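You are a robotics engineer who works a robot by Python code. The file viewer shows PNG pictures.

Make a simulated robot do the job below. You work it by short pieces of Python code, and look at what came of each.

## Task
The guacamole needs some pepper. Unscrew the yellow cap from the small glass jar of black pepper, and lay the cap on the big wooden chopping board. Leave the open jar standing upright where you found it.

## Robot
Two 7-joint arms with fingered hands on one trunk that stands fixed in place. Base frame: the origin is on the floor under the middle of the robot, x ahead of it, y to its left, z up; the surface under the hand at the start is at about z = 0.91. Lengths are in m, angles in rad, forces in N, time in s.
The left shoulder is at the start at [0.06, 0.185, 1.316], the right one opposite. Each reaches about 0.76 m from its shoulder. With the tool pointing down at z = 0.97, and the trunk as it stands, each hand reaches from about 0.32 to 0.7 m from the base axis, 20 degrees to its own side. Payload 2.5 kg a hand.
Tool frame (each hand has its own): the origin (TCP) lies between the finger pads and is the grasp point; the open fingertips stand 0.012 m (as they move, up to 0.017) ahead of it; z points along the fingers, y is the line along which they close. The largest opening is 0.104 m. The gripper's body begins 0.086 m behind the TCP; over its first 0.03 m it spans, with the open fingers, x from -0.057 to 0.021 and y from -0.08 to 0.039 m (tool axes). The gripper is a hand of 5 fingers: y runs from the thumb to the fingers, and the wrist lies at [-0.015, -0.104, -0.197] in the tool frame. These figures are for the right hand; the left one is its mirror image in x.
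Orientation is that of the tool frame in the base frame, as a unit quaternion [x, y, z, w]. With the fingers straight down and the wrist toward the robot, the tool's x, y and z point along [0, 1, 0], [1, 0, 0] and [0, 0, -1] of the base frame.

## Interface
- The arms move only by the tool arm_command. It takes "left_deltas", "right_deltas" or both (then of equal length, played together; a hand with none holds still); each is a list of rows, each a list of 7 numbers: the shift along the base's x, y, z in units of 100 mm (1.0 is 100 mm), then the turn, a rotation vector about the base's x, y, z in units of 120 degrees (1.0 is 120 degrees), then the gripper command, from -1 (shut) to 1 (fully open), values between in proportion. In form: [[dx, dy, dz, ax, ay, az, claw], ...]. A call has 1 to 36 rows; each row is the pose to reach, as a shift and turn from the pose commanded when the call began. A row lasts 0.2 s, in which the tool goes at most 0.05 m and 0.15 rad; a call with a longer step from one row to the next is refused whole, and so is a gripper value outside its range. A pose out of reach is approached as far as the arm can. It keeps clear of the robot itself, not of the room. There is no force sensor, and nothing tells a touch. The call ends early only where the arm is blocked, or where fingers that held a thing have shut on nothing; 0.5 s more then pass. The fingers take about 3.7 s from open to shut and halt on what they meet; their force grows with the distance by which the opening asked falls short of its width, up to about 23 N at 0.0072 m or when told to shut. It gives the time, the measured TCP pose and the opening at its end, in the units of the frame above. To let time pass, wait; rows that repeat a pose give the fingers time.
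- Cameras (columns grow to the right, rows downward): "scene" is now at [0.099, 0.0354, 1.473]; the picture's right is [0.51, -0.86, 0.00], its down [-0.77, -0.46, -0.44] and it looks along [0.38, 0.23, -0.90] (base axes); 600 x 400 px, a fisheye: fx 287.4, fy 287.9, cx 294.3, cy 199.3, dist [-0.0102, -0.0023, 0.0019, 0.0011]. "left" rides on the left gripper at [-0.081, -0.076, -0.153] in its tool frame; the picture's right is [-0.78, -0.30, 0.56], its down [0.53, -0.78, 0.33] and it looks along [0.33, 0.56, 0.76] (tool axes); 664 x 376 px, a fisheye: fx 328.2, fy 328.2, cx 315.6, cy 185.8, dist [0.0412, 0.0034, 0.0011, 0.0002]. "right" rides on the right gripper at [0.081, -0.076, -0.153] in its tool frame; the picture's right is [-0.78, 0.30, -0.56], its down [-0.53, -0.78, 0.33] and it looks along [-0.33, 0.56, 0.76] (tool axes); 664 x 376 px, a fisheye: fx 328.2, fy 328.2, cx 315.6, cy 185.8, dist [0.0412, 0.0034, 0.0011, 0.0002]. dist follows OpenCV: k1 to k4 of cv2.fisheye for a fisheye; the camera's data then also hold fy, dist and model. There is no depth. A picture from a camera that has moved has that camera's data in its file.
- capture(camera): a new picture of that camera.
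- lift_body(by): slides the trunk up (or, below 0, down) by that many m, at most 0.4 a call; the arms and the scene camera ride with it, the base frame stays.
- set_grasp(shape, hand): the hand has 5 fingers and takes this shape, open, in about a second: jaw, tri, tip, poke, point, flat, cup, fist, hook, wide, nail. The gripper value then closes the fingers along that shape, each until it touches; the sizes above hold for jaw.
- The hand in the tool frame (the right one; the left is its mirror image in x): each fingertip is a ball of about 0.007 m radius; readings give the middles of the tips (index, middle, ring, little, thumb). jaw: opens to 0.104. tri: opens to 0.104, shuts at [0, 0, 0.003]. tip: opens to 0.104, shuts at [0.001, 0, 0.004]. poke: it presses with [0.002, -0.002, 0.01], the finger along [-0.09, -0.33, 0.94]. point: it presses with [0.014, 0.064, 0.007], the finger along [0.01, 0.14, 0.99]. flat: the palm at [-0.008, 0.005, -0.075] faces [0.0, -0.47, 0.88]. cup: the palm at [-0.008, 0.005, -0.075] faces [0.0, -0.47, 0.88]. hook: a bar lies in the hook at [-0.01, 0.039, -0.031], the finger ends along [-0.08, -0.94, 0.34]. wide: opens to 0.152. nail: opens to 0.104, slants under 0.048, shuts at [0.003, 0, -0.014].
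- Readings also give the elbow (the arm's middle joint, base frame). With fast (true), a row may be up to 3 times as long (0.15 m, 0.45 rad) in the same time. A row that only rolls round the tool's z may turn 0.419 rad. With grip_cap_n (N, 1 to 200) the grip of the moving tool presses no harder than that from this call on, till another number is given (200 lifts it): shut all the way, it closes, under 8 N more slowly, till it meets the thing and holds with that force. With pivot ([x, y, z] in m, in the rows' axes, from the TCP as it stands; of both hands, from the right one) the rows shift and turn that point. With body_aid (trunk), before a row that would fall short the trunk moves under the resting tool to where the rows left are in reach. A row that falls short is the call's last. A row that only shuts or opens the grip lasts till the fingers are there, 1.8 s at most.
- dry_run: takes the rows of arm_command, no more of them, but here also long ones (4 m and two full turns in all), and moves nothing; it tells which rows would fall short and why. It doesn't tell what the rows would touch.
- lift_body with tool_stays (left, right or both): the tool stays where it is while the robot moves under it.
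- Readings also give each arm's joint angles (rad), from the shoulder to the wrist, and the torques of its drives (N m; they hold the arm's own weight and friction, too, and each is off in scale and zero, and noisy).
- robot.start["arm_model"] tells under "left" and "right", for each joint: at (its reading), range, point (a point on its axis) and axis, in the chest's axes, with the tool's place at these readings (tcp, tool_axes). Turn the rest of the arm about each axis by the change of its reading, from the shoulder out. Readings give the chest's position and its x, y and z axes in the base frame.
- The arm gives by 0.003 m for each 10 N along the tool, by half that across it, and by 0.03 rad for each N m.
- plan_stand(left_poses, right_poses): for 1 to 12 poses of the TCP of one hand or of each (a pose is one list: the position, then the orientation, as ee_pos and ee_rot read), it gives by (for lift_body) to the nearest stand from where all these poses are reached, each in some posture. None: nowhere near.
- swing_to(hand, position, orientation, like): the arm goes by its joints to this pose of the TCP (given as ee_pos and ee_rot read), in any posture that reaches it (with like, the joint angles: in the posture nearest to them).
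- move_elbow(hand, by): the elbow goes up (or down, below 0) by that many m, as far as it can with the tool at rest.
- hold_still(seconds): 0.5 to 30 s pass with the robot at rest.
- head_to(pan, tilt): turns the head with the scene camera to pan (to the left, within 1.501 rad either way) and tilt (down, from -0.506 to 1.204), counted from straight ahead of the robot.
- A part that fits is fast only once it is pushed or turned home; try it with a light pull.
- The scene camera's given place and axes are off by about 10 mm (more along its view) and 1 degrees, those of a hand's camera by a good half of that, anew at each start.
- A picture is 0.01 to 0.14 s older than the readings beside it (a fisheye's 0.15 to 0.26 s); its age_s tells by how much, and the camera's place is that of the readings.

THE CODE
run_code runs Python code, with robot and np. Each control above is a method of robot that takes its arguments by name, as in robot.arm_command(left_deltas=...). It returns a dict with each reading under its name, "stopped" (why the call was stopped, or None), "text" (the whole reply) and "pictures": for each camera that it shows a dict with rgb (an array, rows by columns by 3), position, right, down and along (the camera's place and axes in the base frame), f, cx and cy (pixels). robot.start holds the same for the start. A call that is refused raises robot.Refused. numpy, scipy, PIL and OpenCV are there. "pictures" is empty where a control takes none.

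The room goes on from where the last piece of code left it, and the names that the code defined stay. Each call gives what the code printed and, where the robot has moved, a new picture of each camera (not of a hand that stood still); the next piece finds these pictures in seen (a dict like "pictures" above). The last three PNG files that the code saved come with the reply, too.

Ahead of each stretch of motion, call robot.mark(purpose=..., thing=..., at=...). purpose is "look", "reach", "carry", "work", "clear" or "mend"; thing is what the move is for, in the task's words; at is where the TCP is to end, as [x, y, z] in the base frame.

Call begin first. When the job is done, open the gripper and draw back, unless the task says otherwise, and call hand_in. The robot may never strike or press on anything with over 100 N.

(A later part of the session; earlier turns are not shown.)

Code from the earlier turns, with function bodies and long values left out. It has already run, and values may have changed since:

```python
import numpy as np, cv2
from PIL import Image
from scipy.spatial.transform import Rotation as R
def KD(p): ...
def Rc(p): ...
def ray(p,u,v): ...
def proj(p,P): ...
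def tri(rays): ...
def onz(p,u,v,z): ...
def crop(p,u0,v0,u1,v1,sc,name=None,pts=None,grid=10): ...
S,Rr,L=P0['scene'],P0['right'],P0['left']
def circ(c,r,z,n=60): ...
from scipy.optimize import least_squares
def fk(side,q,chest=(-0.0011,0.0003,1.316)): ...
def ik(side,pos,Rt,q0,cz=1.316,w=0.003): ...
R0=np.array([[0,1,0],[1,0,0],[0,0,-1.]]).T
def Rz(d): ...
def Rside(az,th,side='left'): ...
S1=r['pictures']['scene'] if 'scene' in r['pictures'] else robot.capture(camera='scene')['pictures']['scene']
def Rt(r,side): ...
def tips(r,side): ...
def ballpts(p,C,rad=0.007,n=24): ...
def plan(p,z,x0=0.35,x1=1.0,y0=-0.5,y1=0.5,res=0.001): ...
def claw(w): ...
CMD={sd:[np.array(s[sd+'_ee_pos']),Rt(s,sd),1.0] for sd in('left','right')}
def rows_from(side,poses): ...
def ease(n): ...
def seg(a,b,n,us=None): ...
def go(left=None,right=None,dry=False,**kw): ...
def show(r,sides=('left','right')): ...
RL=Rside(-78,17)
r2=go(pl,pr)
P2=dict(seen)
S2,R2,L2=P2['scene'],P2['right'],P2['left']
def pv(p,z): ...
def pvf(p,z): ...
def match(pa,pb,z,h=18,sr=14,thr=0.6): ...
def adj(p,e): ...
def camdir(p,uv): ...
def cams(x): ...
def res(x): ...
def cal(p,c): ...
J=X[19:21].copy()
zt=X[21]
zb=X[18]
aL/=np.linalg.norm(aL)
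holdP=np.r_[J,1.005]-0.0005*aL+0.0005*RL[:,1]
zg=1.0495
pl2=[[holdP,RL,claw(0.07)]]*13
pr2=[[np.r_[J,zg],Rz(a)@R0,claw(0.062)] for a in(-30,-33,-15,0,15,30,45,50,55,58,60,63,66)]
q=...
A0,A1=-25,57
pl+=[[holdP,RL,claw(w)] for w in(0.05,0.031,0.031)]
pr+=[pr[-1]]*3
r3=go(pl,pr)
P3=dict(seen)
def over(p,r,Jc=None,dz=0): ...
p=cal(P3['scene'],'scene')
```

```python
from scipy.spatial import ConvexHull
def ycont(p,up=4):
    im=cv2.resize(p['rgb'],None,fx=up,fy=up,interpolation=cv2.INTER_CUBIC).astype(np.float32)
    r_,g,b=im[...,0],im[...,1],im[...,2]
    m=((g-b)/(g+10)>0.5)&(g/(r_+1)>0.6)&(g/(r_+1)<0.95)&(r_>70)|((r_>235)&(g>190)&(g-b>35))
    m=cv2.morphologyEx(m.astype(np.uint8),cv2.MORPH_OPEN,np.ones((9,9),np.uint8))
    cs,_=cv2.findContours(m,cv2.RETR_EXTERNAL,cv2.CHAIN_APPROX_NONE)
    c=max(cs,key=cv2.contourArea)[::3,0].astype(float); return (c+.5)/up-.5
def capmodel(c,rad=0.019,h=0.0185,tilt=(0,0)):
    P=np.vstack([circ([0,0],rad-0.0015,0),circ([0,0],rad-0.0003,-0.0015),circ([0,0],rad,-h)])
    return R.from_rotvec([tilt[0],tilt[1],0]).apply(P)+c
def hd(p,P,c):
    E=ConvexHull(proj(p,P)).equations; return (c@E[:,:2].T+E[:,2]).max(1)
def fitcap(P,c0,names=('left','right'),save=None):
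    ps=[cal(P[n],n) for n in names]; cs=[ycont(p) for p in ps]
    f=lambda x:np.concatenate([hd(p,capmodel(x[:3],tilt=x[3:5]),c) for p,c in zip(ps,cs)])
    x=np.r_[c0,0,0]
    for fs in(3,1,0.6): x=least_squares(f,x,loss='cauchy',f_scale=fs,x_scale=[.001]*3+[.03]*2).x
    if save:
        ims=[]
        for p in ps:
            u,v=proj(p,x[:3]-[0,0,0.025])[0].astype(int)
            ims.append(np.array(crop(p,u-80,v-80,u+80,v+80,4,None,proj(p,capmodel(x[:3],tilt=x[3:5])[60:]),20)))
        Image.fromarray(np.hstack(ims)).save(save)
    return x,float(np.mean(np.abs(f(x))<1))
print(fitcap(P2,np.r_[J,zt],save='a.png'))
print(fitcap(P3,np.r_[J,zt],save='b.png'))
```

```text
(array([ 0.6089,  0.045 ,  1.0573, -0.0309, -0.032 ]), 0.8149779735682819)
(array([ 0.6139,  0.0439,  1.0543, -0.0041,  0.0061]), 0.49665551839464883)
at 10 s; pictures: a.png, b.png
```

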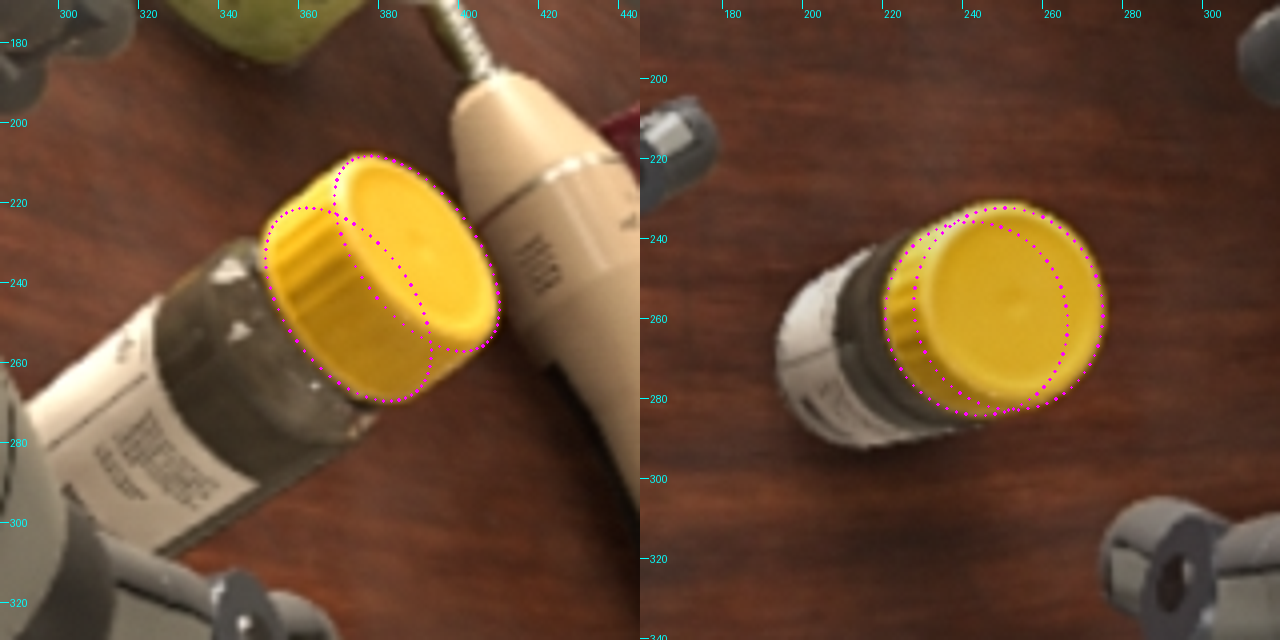

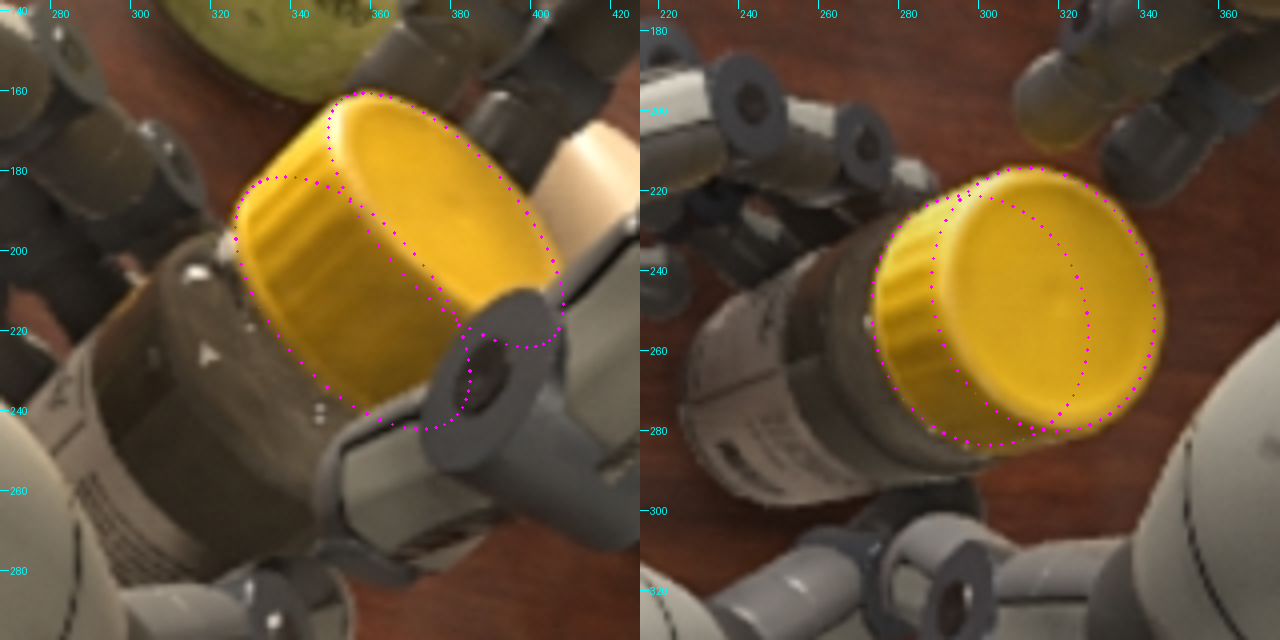

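```python
C=np.array([0.6133,0.044]);A0,A1=-25,54
GC=claw(0.023);GO=claw(0.05);GL=claw(0.027)
def Rp(a,z,g): return [np.r_[C,z],Rz(a)@R0,g]
pr=[Rp(A0,zg,claw(0.05)),Rp(A0,zg,GC),Rp(A0,zg,GC)]
pr+=seg(pr[-1],Rp(A1,zg+0.0007,GC),15)
pl=[[holdP,RL,GL]]*len(pr)
d=go(pl,pr,dry=True)['text'];print(d)
if d.startswith('every row'):
    robot.mark(purpose="work",thing="yellow cap",at=[float(v) for v in pr[-1][0]])
    r4=go(pl,pr);show(r4)
```

```text
every row is in reach
left fingertips at the last pose, as now bent (base frame): [[0.638, 0.045, 1.01], [0.637, 0.05, 0.994], [0.632, 0.058, 0.979], [0.628, 0.073, 0.968], [0.587, 0.036, 1.006]]
right fingertips at the last pose, as now bent (base frame): [[0.627, 0.077, 1.046], [0.642, 0.068, 1.046], [0.629, 0.023, 1.105], [0.637, 0.015, 1.112], [0.592, 0.015, 1.047]]
t 14.3 stopped None chest [-0.0008, -0.0002, 1.3161]
left [0.6123, 0.0454, 1.0055] err [0.0014 0.0009 0.0005] rot err [0.003 0.002 0.001] w 0.0324
  tips [[-0.007, 0.0256, 0.0045], [0.0108, 0.0259, 0.0038], [0.0277, 0.0235, 0.0001], [0.0428, 0.0197, -0.0116], [0.0003, -0.0243, 0.0032]]
  q [0.538, 0.173, -0.222, 0.955, 1.573, -0.62, -0.031] tau [9.51, -0.43, 0.65, 4.66, 0.33, -0.21, -0.13]
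right [0.6125, 0.0437, 1.0515] err [-0.0008 -0.0003  0.0013] rot err [-0.003 -0.003 -0.   ] w 0.0293
  tips [[0.0091, 0.0224, 0.0043], [-0.0079, 0.0232, 0.0042], [-0.0251, -0.0039, -0.0664], [-0.0363, -0.006, -0.0698], [-0.0001, -0.0225, 0.0032]]
  q [1.391, -0.052, -1.361, 0.436, 1.632, -0.935, -0.588] tau [13.27, -0.08, 3.46, 1.49, 0.69, 1.14, -0.05]
at 14 s; pictures: scene, right
```

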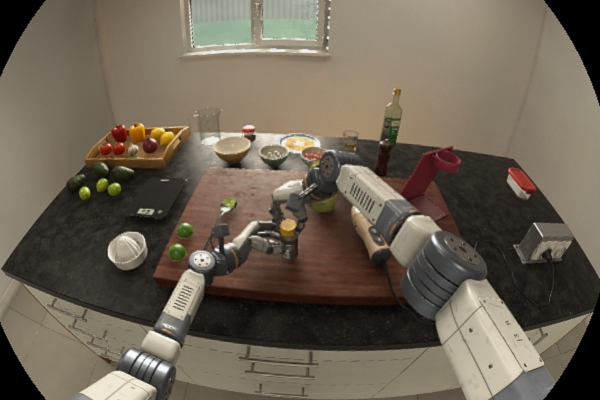

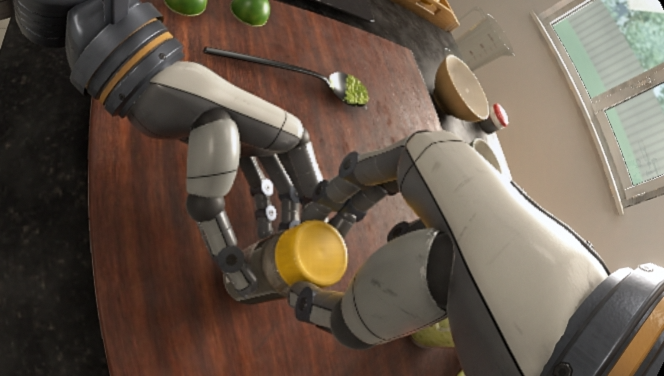

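```python
def snap():
    return {n:robot.capture(camera=n)['pictures'][n] for n in('left','right','scene')}
P4=snap()
def cmp(Ps,name,box=(260,145,420,305),sc=4,cam='left'):
    Image.fromarray(np.hstack([np.array(crop(P[cam],*box,sc,None,None,20)) for P in Ps])).save(name)
cmp([P3,P4],'a.png')
print(fitcap(P4,np.r_[C,zt],save='b.png'))
cmp([P2,P3,P4],'c.png',(262,205,317,270),8,'scene')
```

```text
(array([ 0.6143,  0.0425,  1.0544, -0.0491,  0.0438]), 0.6063348416289592)
at 14 s; pictures: a.png, b.png, c.png
```

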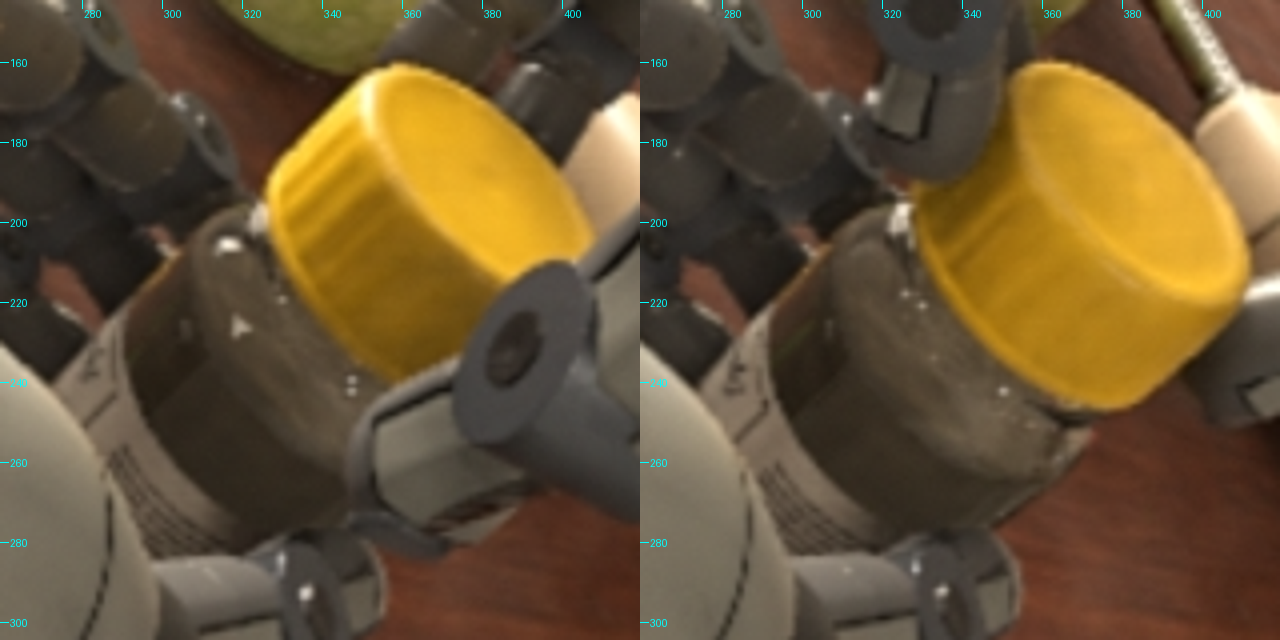

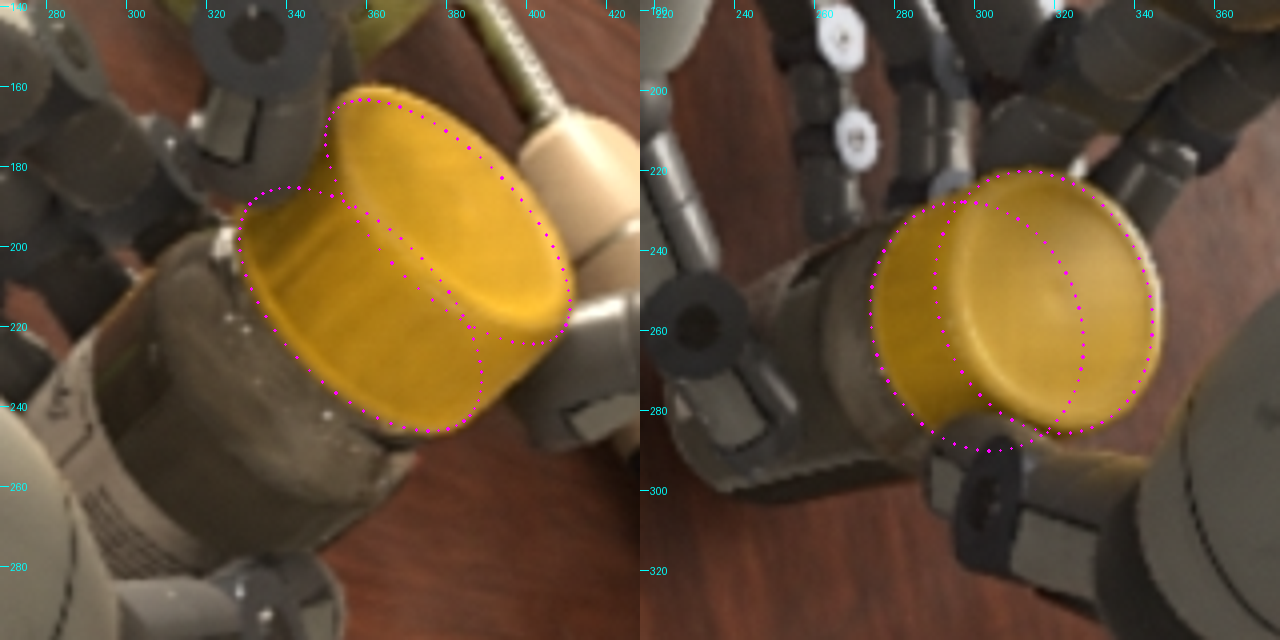

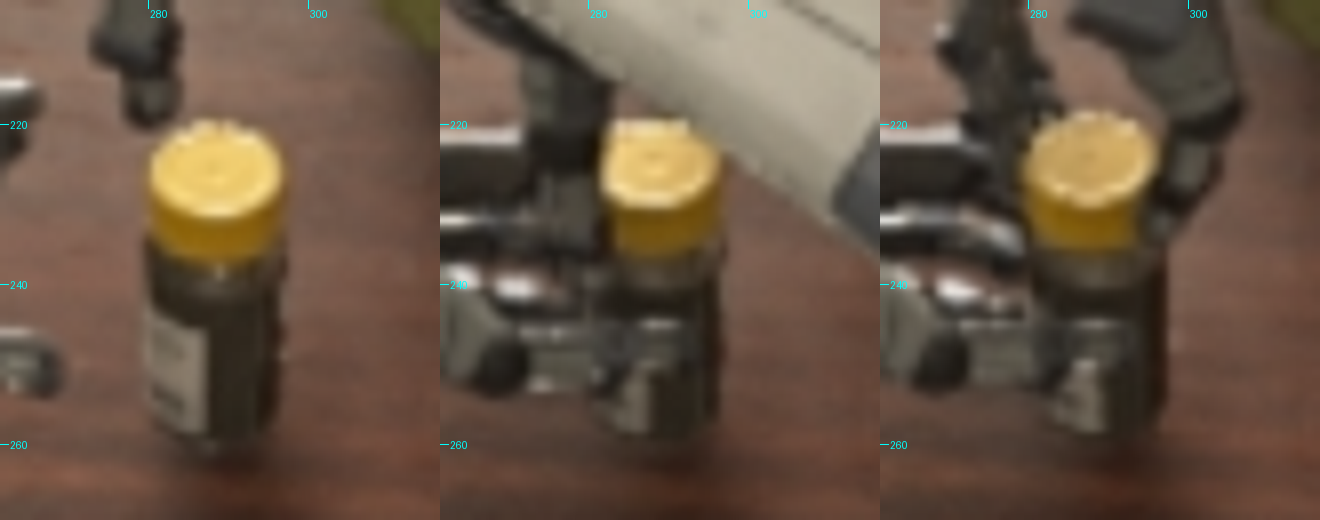

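```python
from scipy.ndimage import map_coordinates, gaussian_filter1d
def gap(P):
    p=cal(P['left'],'left'); im=p['rgb'].astype(float)
    a0=np.arctan2(*(p['position'][:2]-C)[::-1]); out=[]
    for rad,z0,z1,ch in((0.019,1.028,1.046,im[...,0]-im[...,2]),(0.0212,0.992,1.012,-im.mean(2))):
        zs=np.arange(z0,z1,0.0001);e=[]
        for a in a0+np.radians(np.linspace(-20,20,15)):
            uv=proj(p,np.stack([np.full_like(zs,C[0]+rad*np.cos(a)),np.full_like(zs,C[1]+rad*np.sin(a)),zs],1))
            v=map_coordinates(ch,uv[:,::-1].T,order=3); e.append(zs[np.argmax(gaussian_filter1d(v,6,order=1))])
        out.append(np.median(e))
    return np.round(out,4),round((out[0]-out[1])*1000,2)
print(gap(P3),gap(P4))
def stroke(z0,dz):
    zc=CMD['right'][0][2]
    pr=[Rp(A1,zc,GO)]
    pr+=seg(pr[-1],Rp(A0,z0,GO),9)
    pr+=[Rp(A0,z0,GC)]
    pr+=seg(pr[-1],Rp(A1,z0+dz,GC),12)
    d=go(right=pr,dry=True)['text']
    if not d.startswith('every row'): print(d); return
    robot.mark(purpose="work",thing="yellow cap",at=[float(v) for v in pr[-1][0]])
    return go(right=pr)
r5=stroke(zg+0.0007,0.0008);show(r5)
P5=snap();print(gap(P5));cmp([P4,P5],'a.png')
```

```text
(array([1.0362, 1.0072]), np.float64(29.0)) (array([1.0372, 1.0081]), np.float64(29.1))
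t 21.0 stopped None chest [-0.0016, -0.0002, 1.3167]
left [0.6122, 0.0451, 1.0055] err [0.0013 0.0006 0.0005] rot err [ 0.002 -0.001  0.001] w 0.0331
  tips [[-0.0056, 0.0251, 0.0042], [0.0108, 0.0259, 0.0038], [0.0277, 0.0235, 0.0001], [0.0428, 0.0197, -0.0116], [0.0003, -0.0243, 0.0032]]
  q [0.536, 0.169, -0.218, 0.951, 1.578, -0.62, -0.045] tau [9.53, 0.55, 1.49, 4.86, 0.53, 0.18, -0.02]
right [0.6114, 0.044, 1.0513] err [-0.0019  0.      0.0003] rot err [-0.001  0.003 -0.002] w 0.0296
  tips [[0.0091, 0.0224, 0.0043], [-0.0087, 0.0223, 0.0041], [-0.0249, -0.005, -0.0654], [-0.0363, -0.0045, -0.0702], [-0.0013, -0.024, 0.0031]]
  q [1.374, -0.056, -1.286, 0.433, 1.566, -0.955, -0.588] tau [13.17, -0.91, 2.9, 1.91, 0.53, 0.73, 0.02]
(array([1.0391, 1.0088]), np.float64(30.3))
at 21 s; pictures: scene, a.png
```

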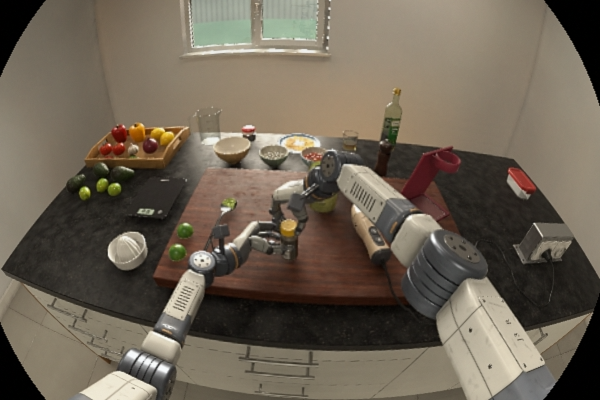

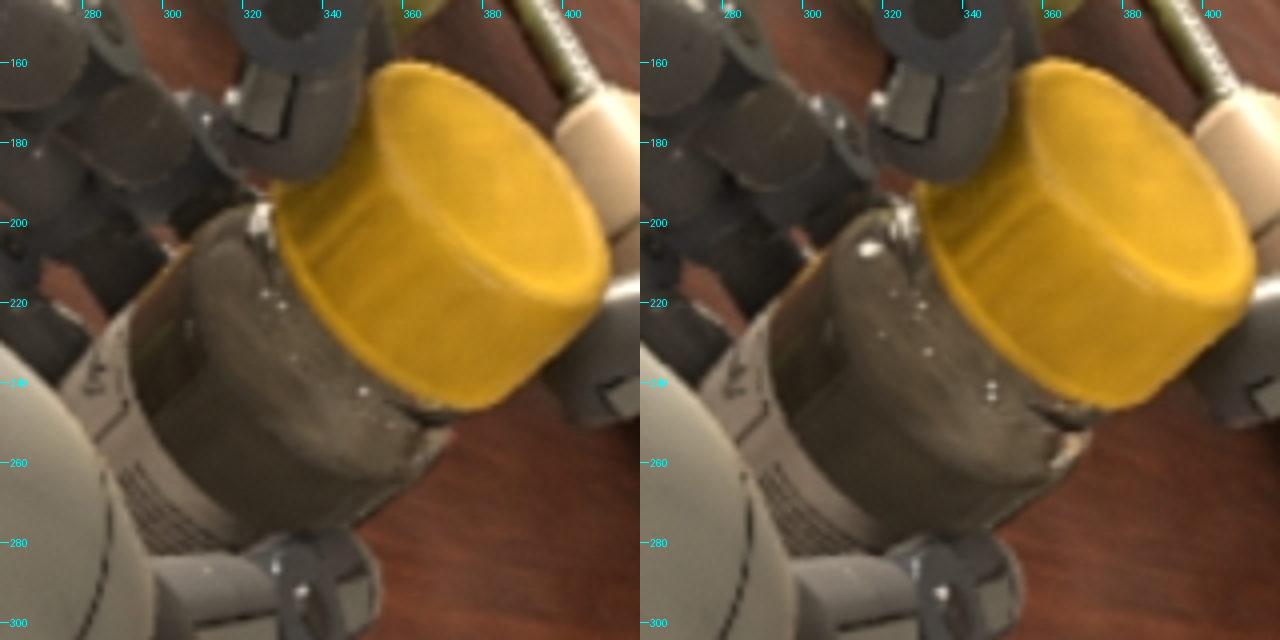

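```python
r6=stroke(zg+0.002,0.0008);show(r6)
P6=snap();print(gap(P6));cmp([P5,P6],'a.png')
```

```text
t 27.7 stopped None chest [0.0015, -0.0002, 1.3149]
left [0.6123, 0.0451, 1.0056] err [0.0014 0.0006 0.0006] rot err [0.001 0.    0.   ] w 0.0331
  tips [[-0.0058, 0.0248, 0.0043], [0.0108, 0.0259, 0.0038], [0.0277, 0.0235, 0.0001], [0.0428, 0.0197, -0.0116], [0.0003, -0.0259, 0.0034]]
  q [0.536, 0.171, -0.222, 0.955, 1.574, -0.618, -0.035] tau [9.4, 0.42, 1.29, 4.49, 0.41, -0.05, -0.12]
right [0.6135, 0.0431, 1.0524] err [ 0.0002 -0.0009  0.0001] rot err [ 0.001  0.002 -0.002] w 0.0288
  tips [[0.0091, 0.0224, 0.0043], [-0.0087, 0.0223, 0.0041], [-0.0249, -0.0038, -0.0659], [-0.0365, -0.0061, -0.0703], [-0.0002, -0.0237, 0.0029]]
  q [1.381, -0.052, -1.304, 0.44, 1.58, -0.951, -0.579] tau [13.29, -0.25, 2.87, 2.27, 0.4, 1.06, 0.03]
(array([1.0397, 1.0089]), np.float64(30.8))
at 28 s; pictures: scene, a.png
```

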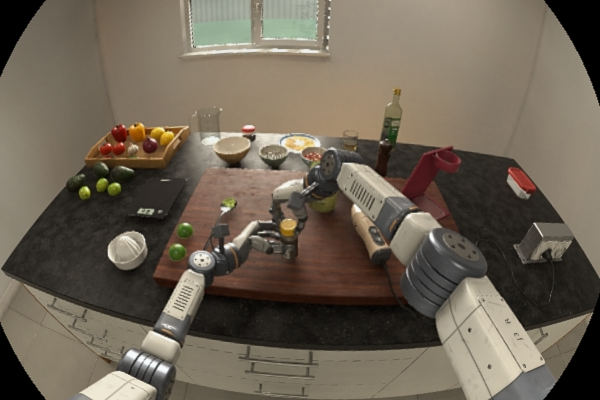

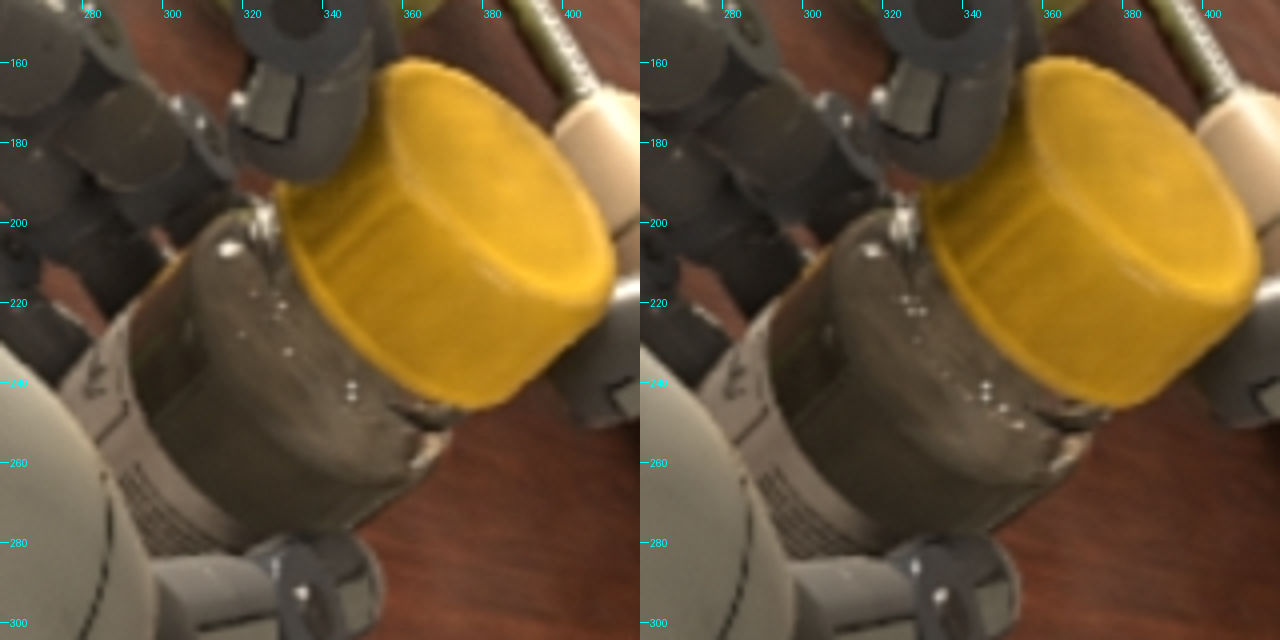

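```python
r7=stroke(zg+0.0027,0.0025);show(r7)
P7=snap();print(gap(P7));cmp([P6,P7],'a.png')
```

```text
t 34.2 stopped None chest [0.0016, 0.0, 1.3152]
left [0.6122, 0.0451, 1.0054] err [0.0013 0.0006 0.0004] rot err [0.001 0.    0.   ] w 0.0328
  tips [[-0.0058, 0.0248, 0.0043], [0.0108, 0.0259, 0.0038], [0.0276, 0.023, -0.0002], [0.0428, 0.0197, -0.0116], [-0.0014, -0.0251, 0.0025]]
  q [0.538, 0.171, -0.22, 0.953, 1.576, -0.62, -0.04] tau [9.71, 0.22, 1.58, 4.89, 0.54, 0.13, -0.11]
right [0.6133, 0.0433, 1.0542] err [ 0.     -0.0007 -0.0005] rot err [ 0.001 -0.003 -0.002] w 0.0295
  tips [[0.0091, 0.0224, 0.0043], [-0.0087, 0.0223, 0.0041], [-0.0249, -0.0038, -0.0659], [-0.0373, -0.0056, -0.0715], [-0.0002, -0.0237, 0.0029]]
  q [1.375, -0.051, -1.265, 0.447, 1.541, -0.962, -0.581] tau [13.24, -0.69, 2.85, 2.0, 0.48, 0.63, -0.01]
(array([1.0432, 1.009 ]), np.float64(34.2))
at 34 s; pictures: scene, a.png
```

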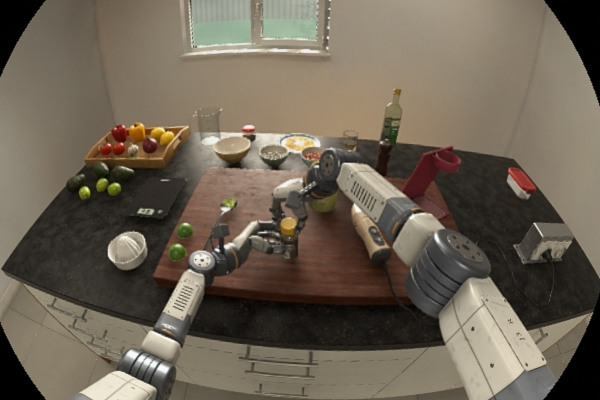

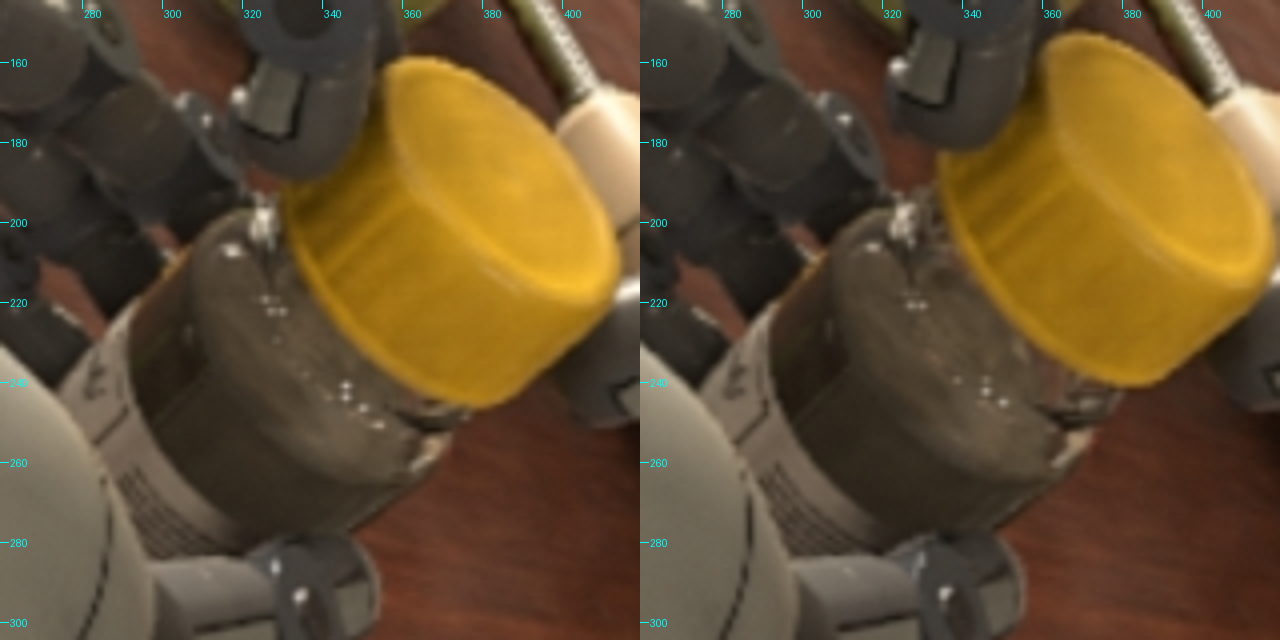

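```python
up=Rp(A1,1.088,GC)
robot.mark(purpose="carry",thing="yellow cap",at=[float(v) for v in up[0]])
r8=go(right=seg(CMD['right'],up,7));show(r8)
P8=snap();cmp([P7,P8],'a.png',(260,105,470,325),3)
print(fitcap(P8,np.r_[C,1.093],save='b.png'))
```

```text
t 35.9 stopped None chest [0.0014, 0.0, 1.3151]
left [0.6121, 0.0451, 1.0056] err [0.0012 0.0006 0.0006] rot err [0.001 0.    0.   ] w 0.0327
  tips [[-0.0058, 0.0248, 0.0043], [0.0108, 0.0259, 0.0038], [0.0276, 0.023, -0.0001], [0.0428, 0.0197, -0.0116], [-0.0004, -0.0253, 0.003]]
  q [0.538, 0.171, -0.222, 0.955, 1.574, -0.62, -0.037] tau [9.8, 0.43, 1.62, 4.68, 0.45, 0.24, -0.11]
right [0.6131, 0.0444, 1.088] err [-0.0002  0.0004  0.    ] rot err [ 0.  0. -0.] w 0.0295
  tips [[0.0091, 0.0224, 0.0043], [-0.0087, 0.0223, 0.0041], [-0.0249, -0.0038, -0.0659], [-0.0373, -0.0056, -0.0715], [-0.0002, -0.0237, 0.0029]]
  q [1.456, -0.014, -1.361, 0.518, 1.63, -0.991, -0.51] tau [13.5, 0.14, 3.38, 1.16, 0.38, 0.63, 0.03]
(array([ 0.6133,  0.0426,  1.0944, -0.0079, -0.0083]), 0.6413690476190477)
at 36 s; pictures: scene, right, a.png, b.png
```

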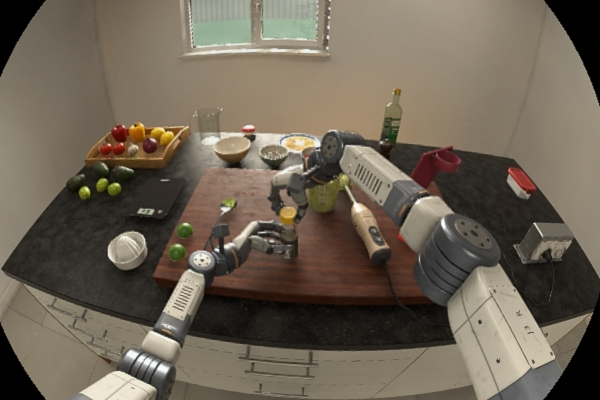

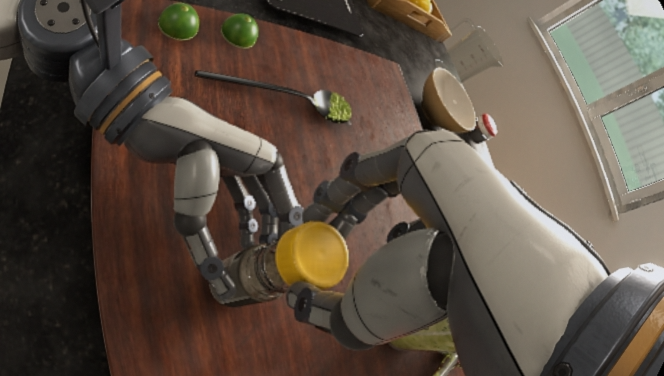

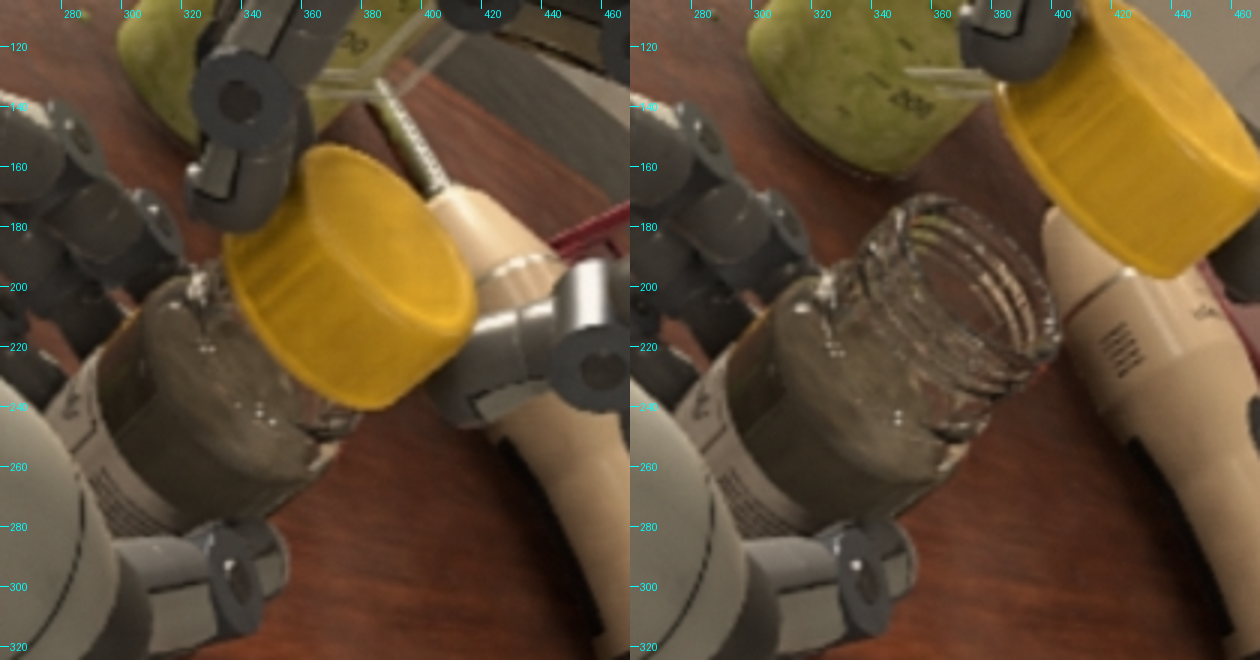

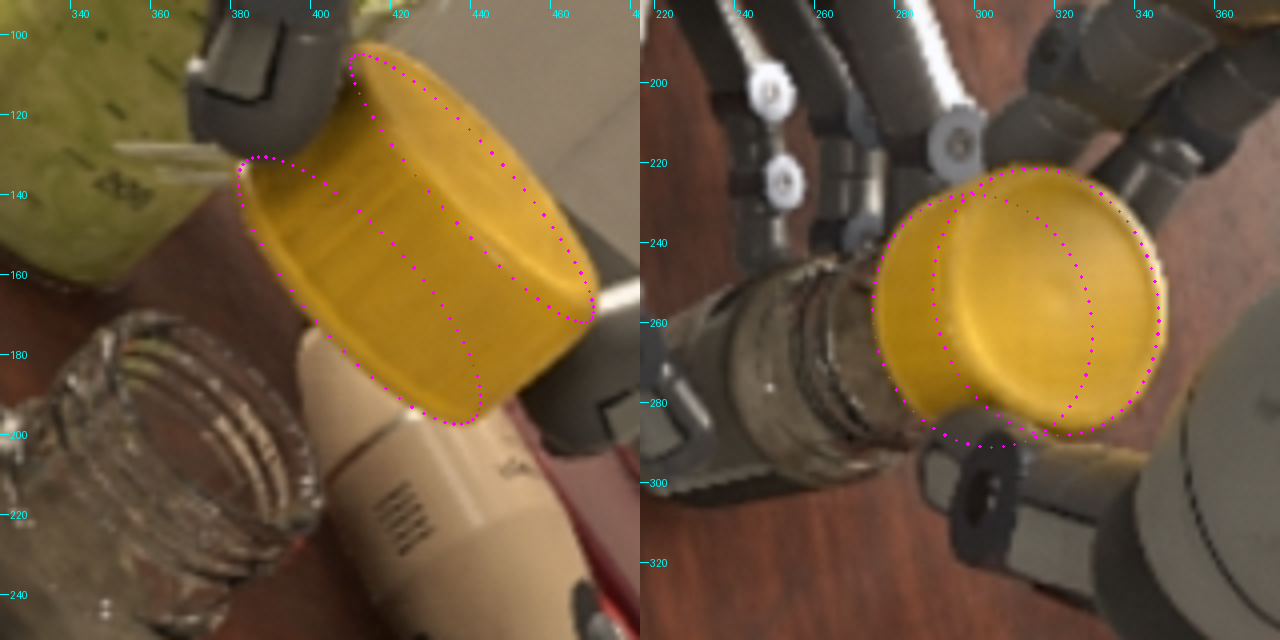

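```python
pS=cal(S1,'scene')
print('blender end',onz(pS,370,255,0.975),'board edge',onz(pS,330,296,zb),'cord',onz(pS,386,280,zb))
D=np.array([0.575,-0.065]);zp=zb+0.0117
B=[CMD['right'][0],np.r_[D,1.10],np.r_[D,1.06],np.r_[D,zp+0.006]]
pr=[]
for u in ease(13):
    p=(1-u)**3*B[0]+3*u*(1-u)**2*B[1]+3*u*u*(1-u)*B[2]+u**3*B[3]
    pr.append([p,Rz(A1+(15-A1)*(1-(1-u)**2))@R0,GC])
pr=pr[:-1]+[[np.r_[D,zp+dz],Rz(15)@R0,GC] for dz in(0.005,0.002,0)]
d=go(right=pr,dry=True)['text'];print(d)
if d.startswith('every row'):
    robot.mark(purpose="carry",thing="yellow cap",at=[float(v) for v in pr[-1][0]])
    r9=go(right=pr);show(r9)
    P9=snap();print(fitcap(P9,np.r_[D,zb+0.019],save='b.png'))
    p=cal(P9['right'],'right');crop(p,0,0,664,376,2,'a.png',np.vstack([proj(p,circ(J,0.0212,zb)),proj(p,circ(J,0.016,1.053))]),50)
```

```text
blender end [ 0.6028 -0.1604  0.975 ] board edge [ 0.4933 -0.0603  0.9523] cord [ 0.5427 -0.1997  0.9523]
every row is in reach
right fingertips at the last pose, as now bent (base frame): [[0.594, -0.051, 0.96], [0.598, -0.068, 0.96], [0.578, -0.09, 1.03], [0.579, -0.103, 1.035], [0.552, -0.072, 0.961]]
t 39.2 stopped None chest [0.0015, 0.0, 1.3146]
left [0.6121, 0.0451, 1.0056] err [0.0012 0.0006 0.0006] rot err [0.001 0.    0.   ] w 0.0327
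  tips [[-0.0058, 0.0248, 0.0043], [0.0108, 0.0259, 0.0038], [0.0276, 0.023, -0.0001], [0.0428, 0.0197, -0.0116], [-0.0004, -0.0253, 0.003]]
  q [0.536, 0.173, -0.222, 0.956, 1.573, -0.62, -0.033] tau [9.79, 0.19, 1.63, 4.52, 0.44, 0.22, -0.09]
right [0.5753, -0.066, 0.9635] err [ 0.0003 -0.001  -0.0005] rot err [ 0.    -0.003  0.002] w 0.0294
  tips [[0.0091, 0.0224, 0.0043], [-0.0101, 0.0216, 0.0032], [-0.0249, -0.0038, -0.0659], [-0.0373, -0.0056, -0.0715], [-0.0002, -0.0237, 0.0029]]
  q [1.253, 0.443, -1.634, 1.258, 0.866, -0.798, 0.845] tau [11.18, -0.28, 4.93, 0.86, -0.42, 0.64, 0.02]
(array([ 0.5738, -0.0654,  0.9725, -0.096 ,  0.0232]), 0.6535433070866141)
at 39 s; pictures: scene, right, b.png, a.png
```

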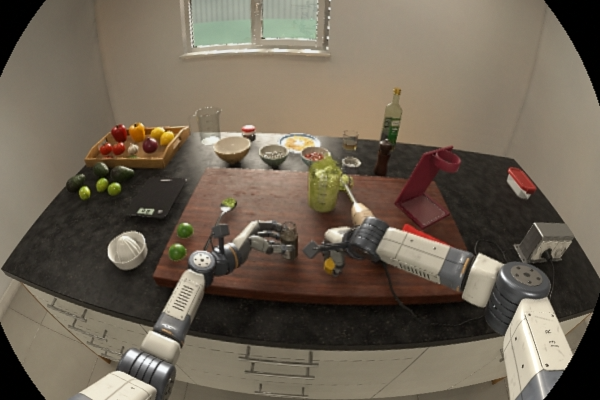

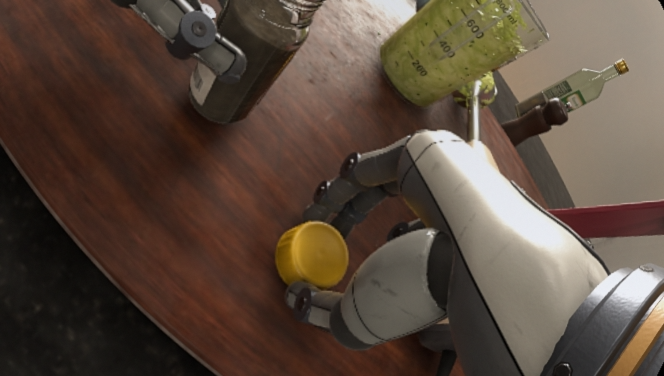

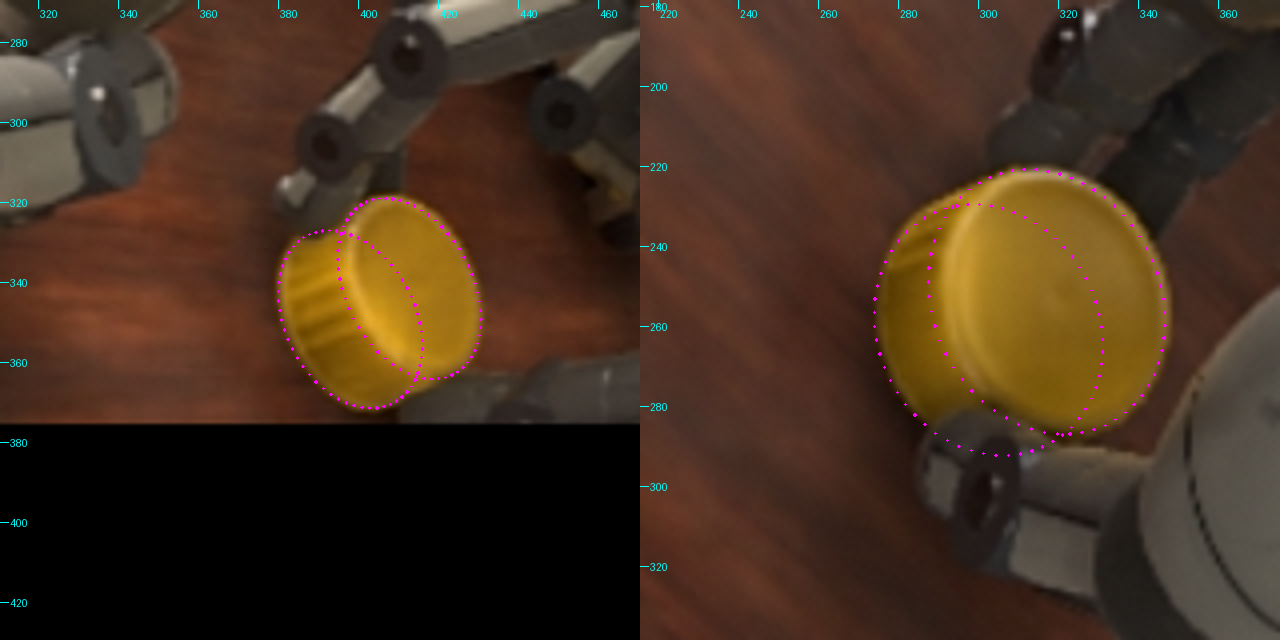

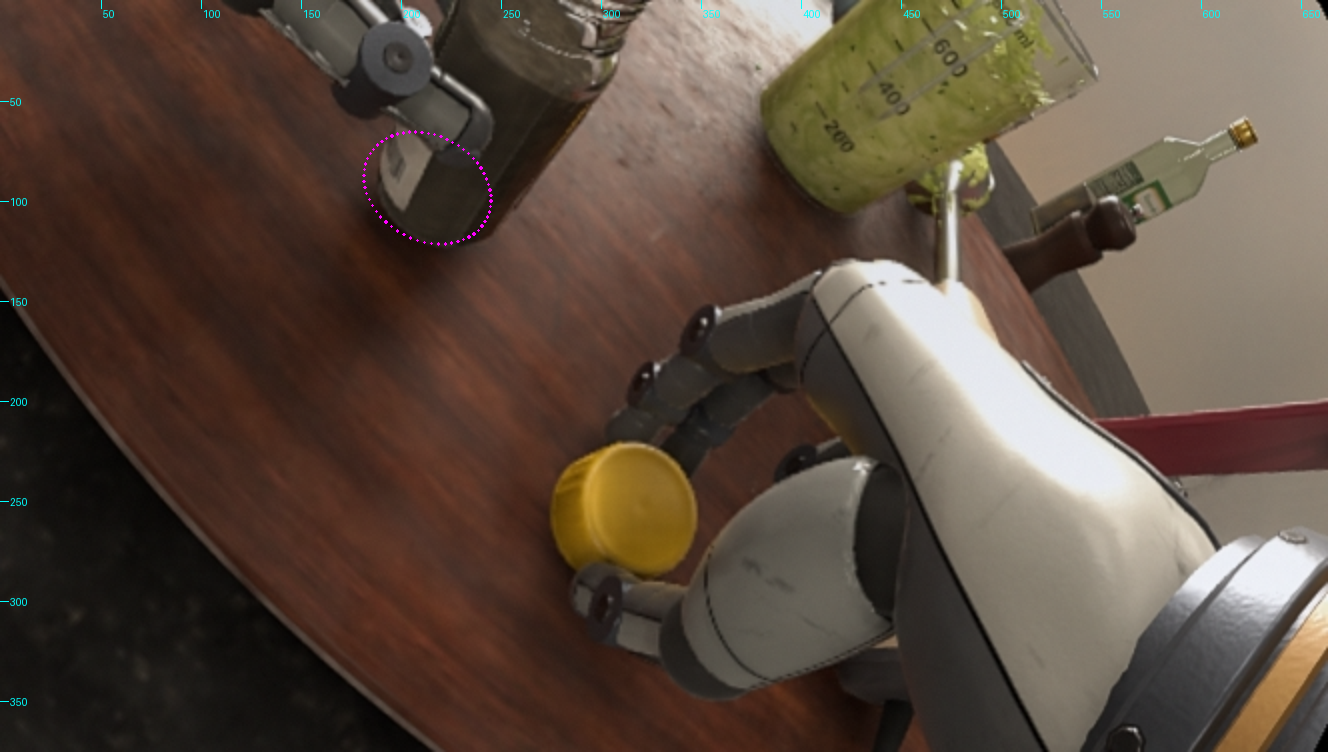

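```python
for pa,pb in((cal(P9['right'],'right'),cal(P9['left'],'left')),(cal(P9['right'],'right'),cal(L,'left')),(cal(P9['right'],'right'),cal(R2,'right')),(cal(P9['right'],'right'),cal(Rr,'right'))):
    m=match(pa,pb,zb,h=14,sr=8,thr=0.65)
    T=np.array([tri([ray(pa,*a),ray(pb,*b)])[0] for a,b in m])
    if len(T):
        k=np.linalg.norm(T[:,:2]-D,axis=1)<0.13
        print(len(T),k.sum(),np.percentile(T[k,2],[25,50,75]) if k.any() else None)
```

```text
2 1 [0.9537 0.9537 0.9537]
35 17 [0.9467 0.9477 0.9489]
19 8 [0.95   0.9503 0.9507]
48 21 [0.9527 0.954  0.9565]
at 39 s; pictures: none, as the robot has not moved
```

```python
pR=CMD['right'][0].copy();MR=CMD['right'][1]
pl=[[holdP,RL,claw(w)] for w in(0.045,0.07)]
pr=[[pR,MR,claw(w)] for w in(0.041,0.06)]
BL=[holdP,holdP-0.07*RL[:,2],holdP-0.10*RL[:,2]+[-0.01,0,0.02],np.array([0.53,0.17,1.14])]
BR=[pR,pR+[0,0,0.07],pR+[-0.01,-0.02,0.14],np.array([0.52,-0.14,1.17])]
bz=lambda B,u:(1-u)**3*B[0]+3*u*(1-u)**2*B[1]+3*u*u*(1-u)*B[2]+u**3*B[3]
for u in ease(12):
    pl.append([bz(BL,u),RL,claw(0.07+0.034*u)]);pr.append([bz(BR,u),MR,claw(0.06+0.044*u)])
d=go(pl,pr,dry=True)['text'];print(d)
if d.startswith('every row'):
    robot.mark(purpose="clear",thing="yellow cap and small glass jar of black pepper",at=[float(v) for v in pr[-1][0]])
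    r10=go(pl,pr);show(r10)
```

```text
every row is in reach
left fingertips at the last pose, as now bent (base frame): [[0.556, 0.17, 1.145], [0.556, 0.175, 1.129], [0.551, 0.183, 1.115], [0.545, 0.198, 1.103], [0.507, 0.162, 1.14]]
right fingertips at the last pose, as now bent (base frame): [[0.539, -0.126, 1.166], [0.543, -0.143, 1.167], [0.523, -0.165, 1.236], [0.524, -0.178, 1.241], [0.497, -0.147, 1.167]]
t 43.5 stopped None chest [0.0016, 0.0001, 1.3151]
left [0.5304, 0.1708, 1.1405] err [0.0004 0.0008 0.0005] rot err [0.003 0.002 0.001] w 0.102
  tips [[-0.006, 0.0578, 0.0033], [0.0112, 0.0601, 0.0035], [0.0288, 0.0602, 0.0003], [0.0417, 0.0542, -0.0167], [-0.0005, -0.0587, 0.0013]]
  q [0.274, 0.689, -0.07, 1.672, 1.56, -0.782, 0.571] tau [8.1, 3.79, 4.11, 3.66, 0.64, 0.76, -0.13]
right [0.5212, -0.1398, 1.1705] err [0.0012 0.0002 0.0005] rot err [ 0.    -0.003  0.002] w 0.1015
  tips [[0.0086, 0.0581, 0.0034], [-0.0097, 0.0595, 0.0039], [-0.0254, -0.0084, -0.0557], [-0.0358, -0.0081, -0.0613], [-0.0001, -0.0591, 0.0018]]
  q [1.644, 0.855, -1.484, 1.772, 1.239, -1.192, 0.712] tau [9.87, -0.15, 5.62, -0.35, -0.3, 0.52, -0.02]
at 43 s; pictures: scene, right, left
```

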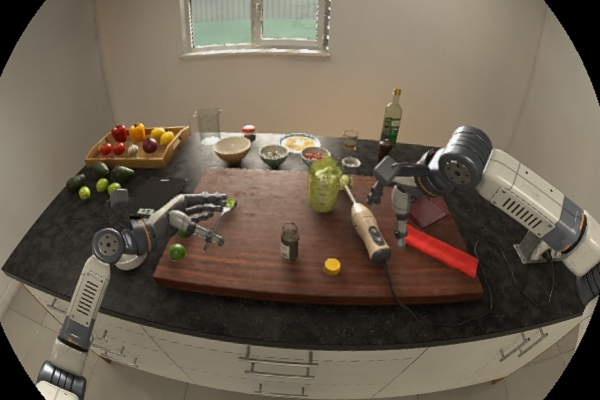

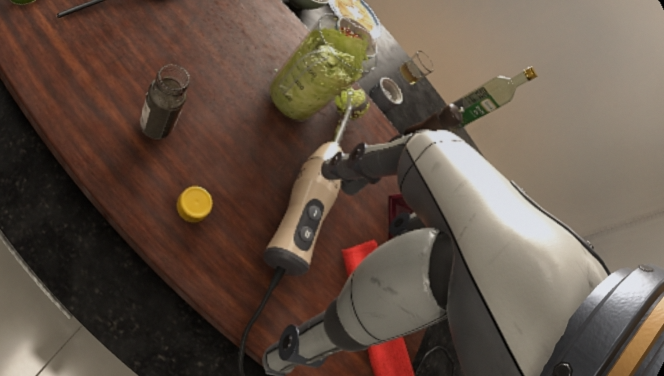

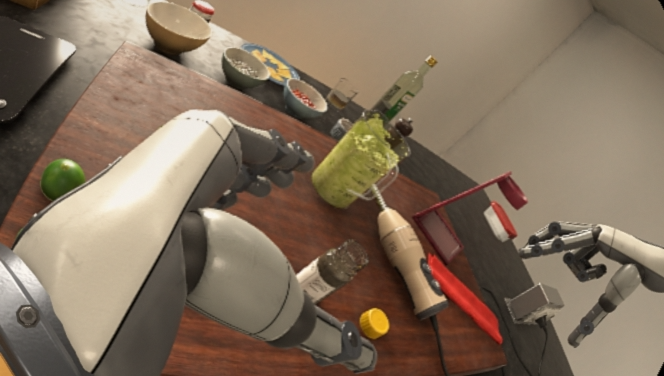

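```python
PF=dict(seen)
Image.fromarray(np.vstack([np.array(crop(p,140,140,500,320,3,None,None,0)) for p in(S1,PF['scene'])])).save('a.png')
p=cal(PF['right'],'right');crop(p,110,50,260,235,5,'b.png',np.vstack([proj(p,circ(J,0.0212,zb)),proj(p,circ(J,0.016,1.053))]),20)
```

```text
at 43 s; pictures: a.png, b.png
```

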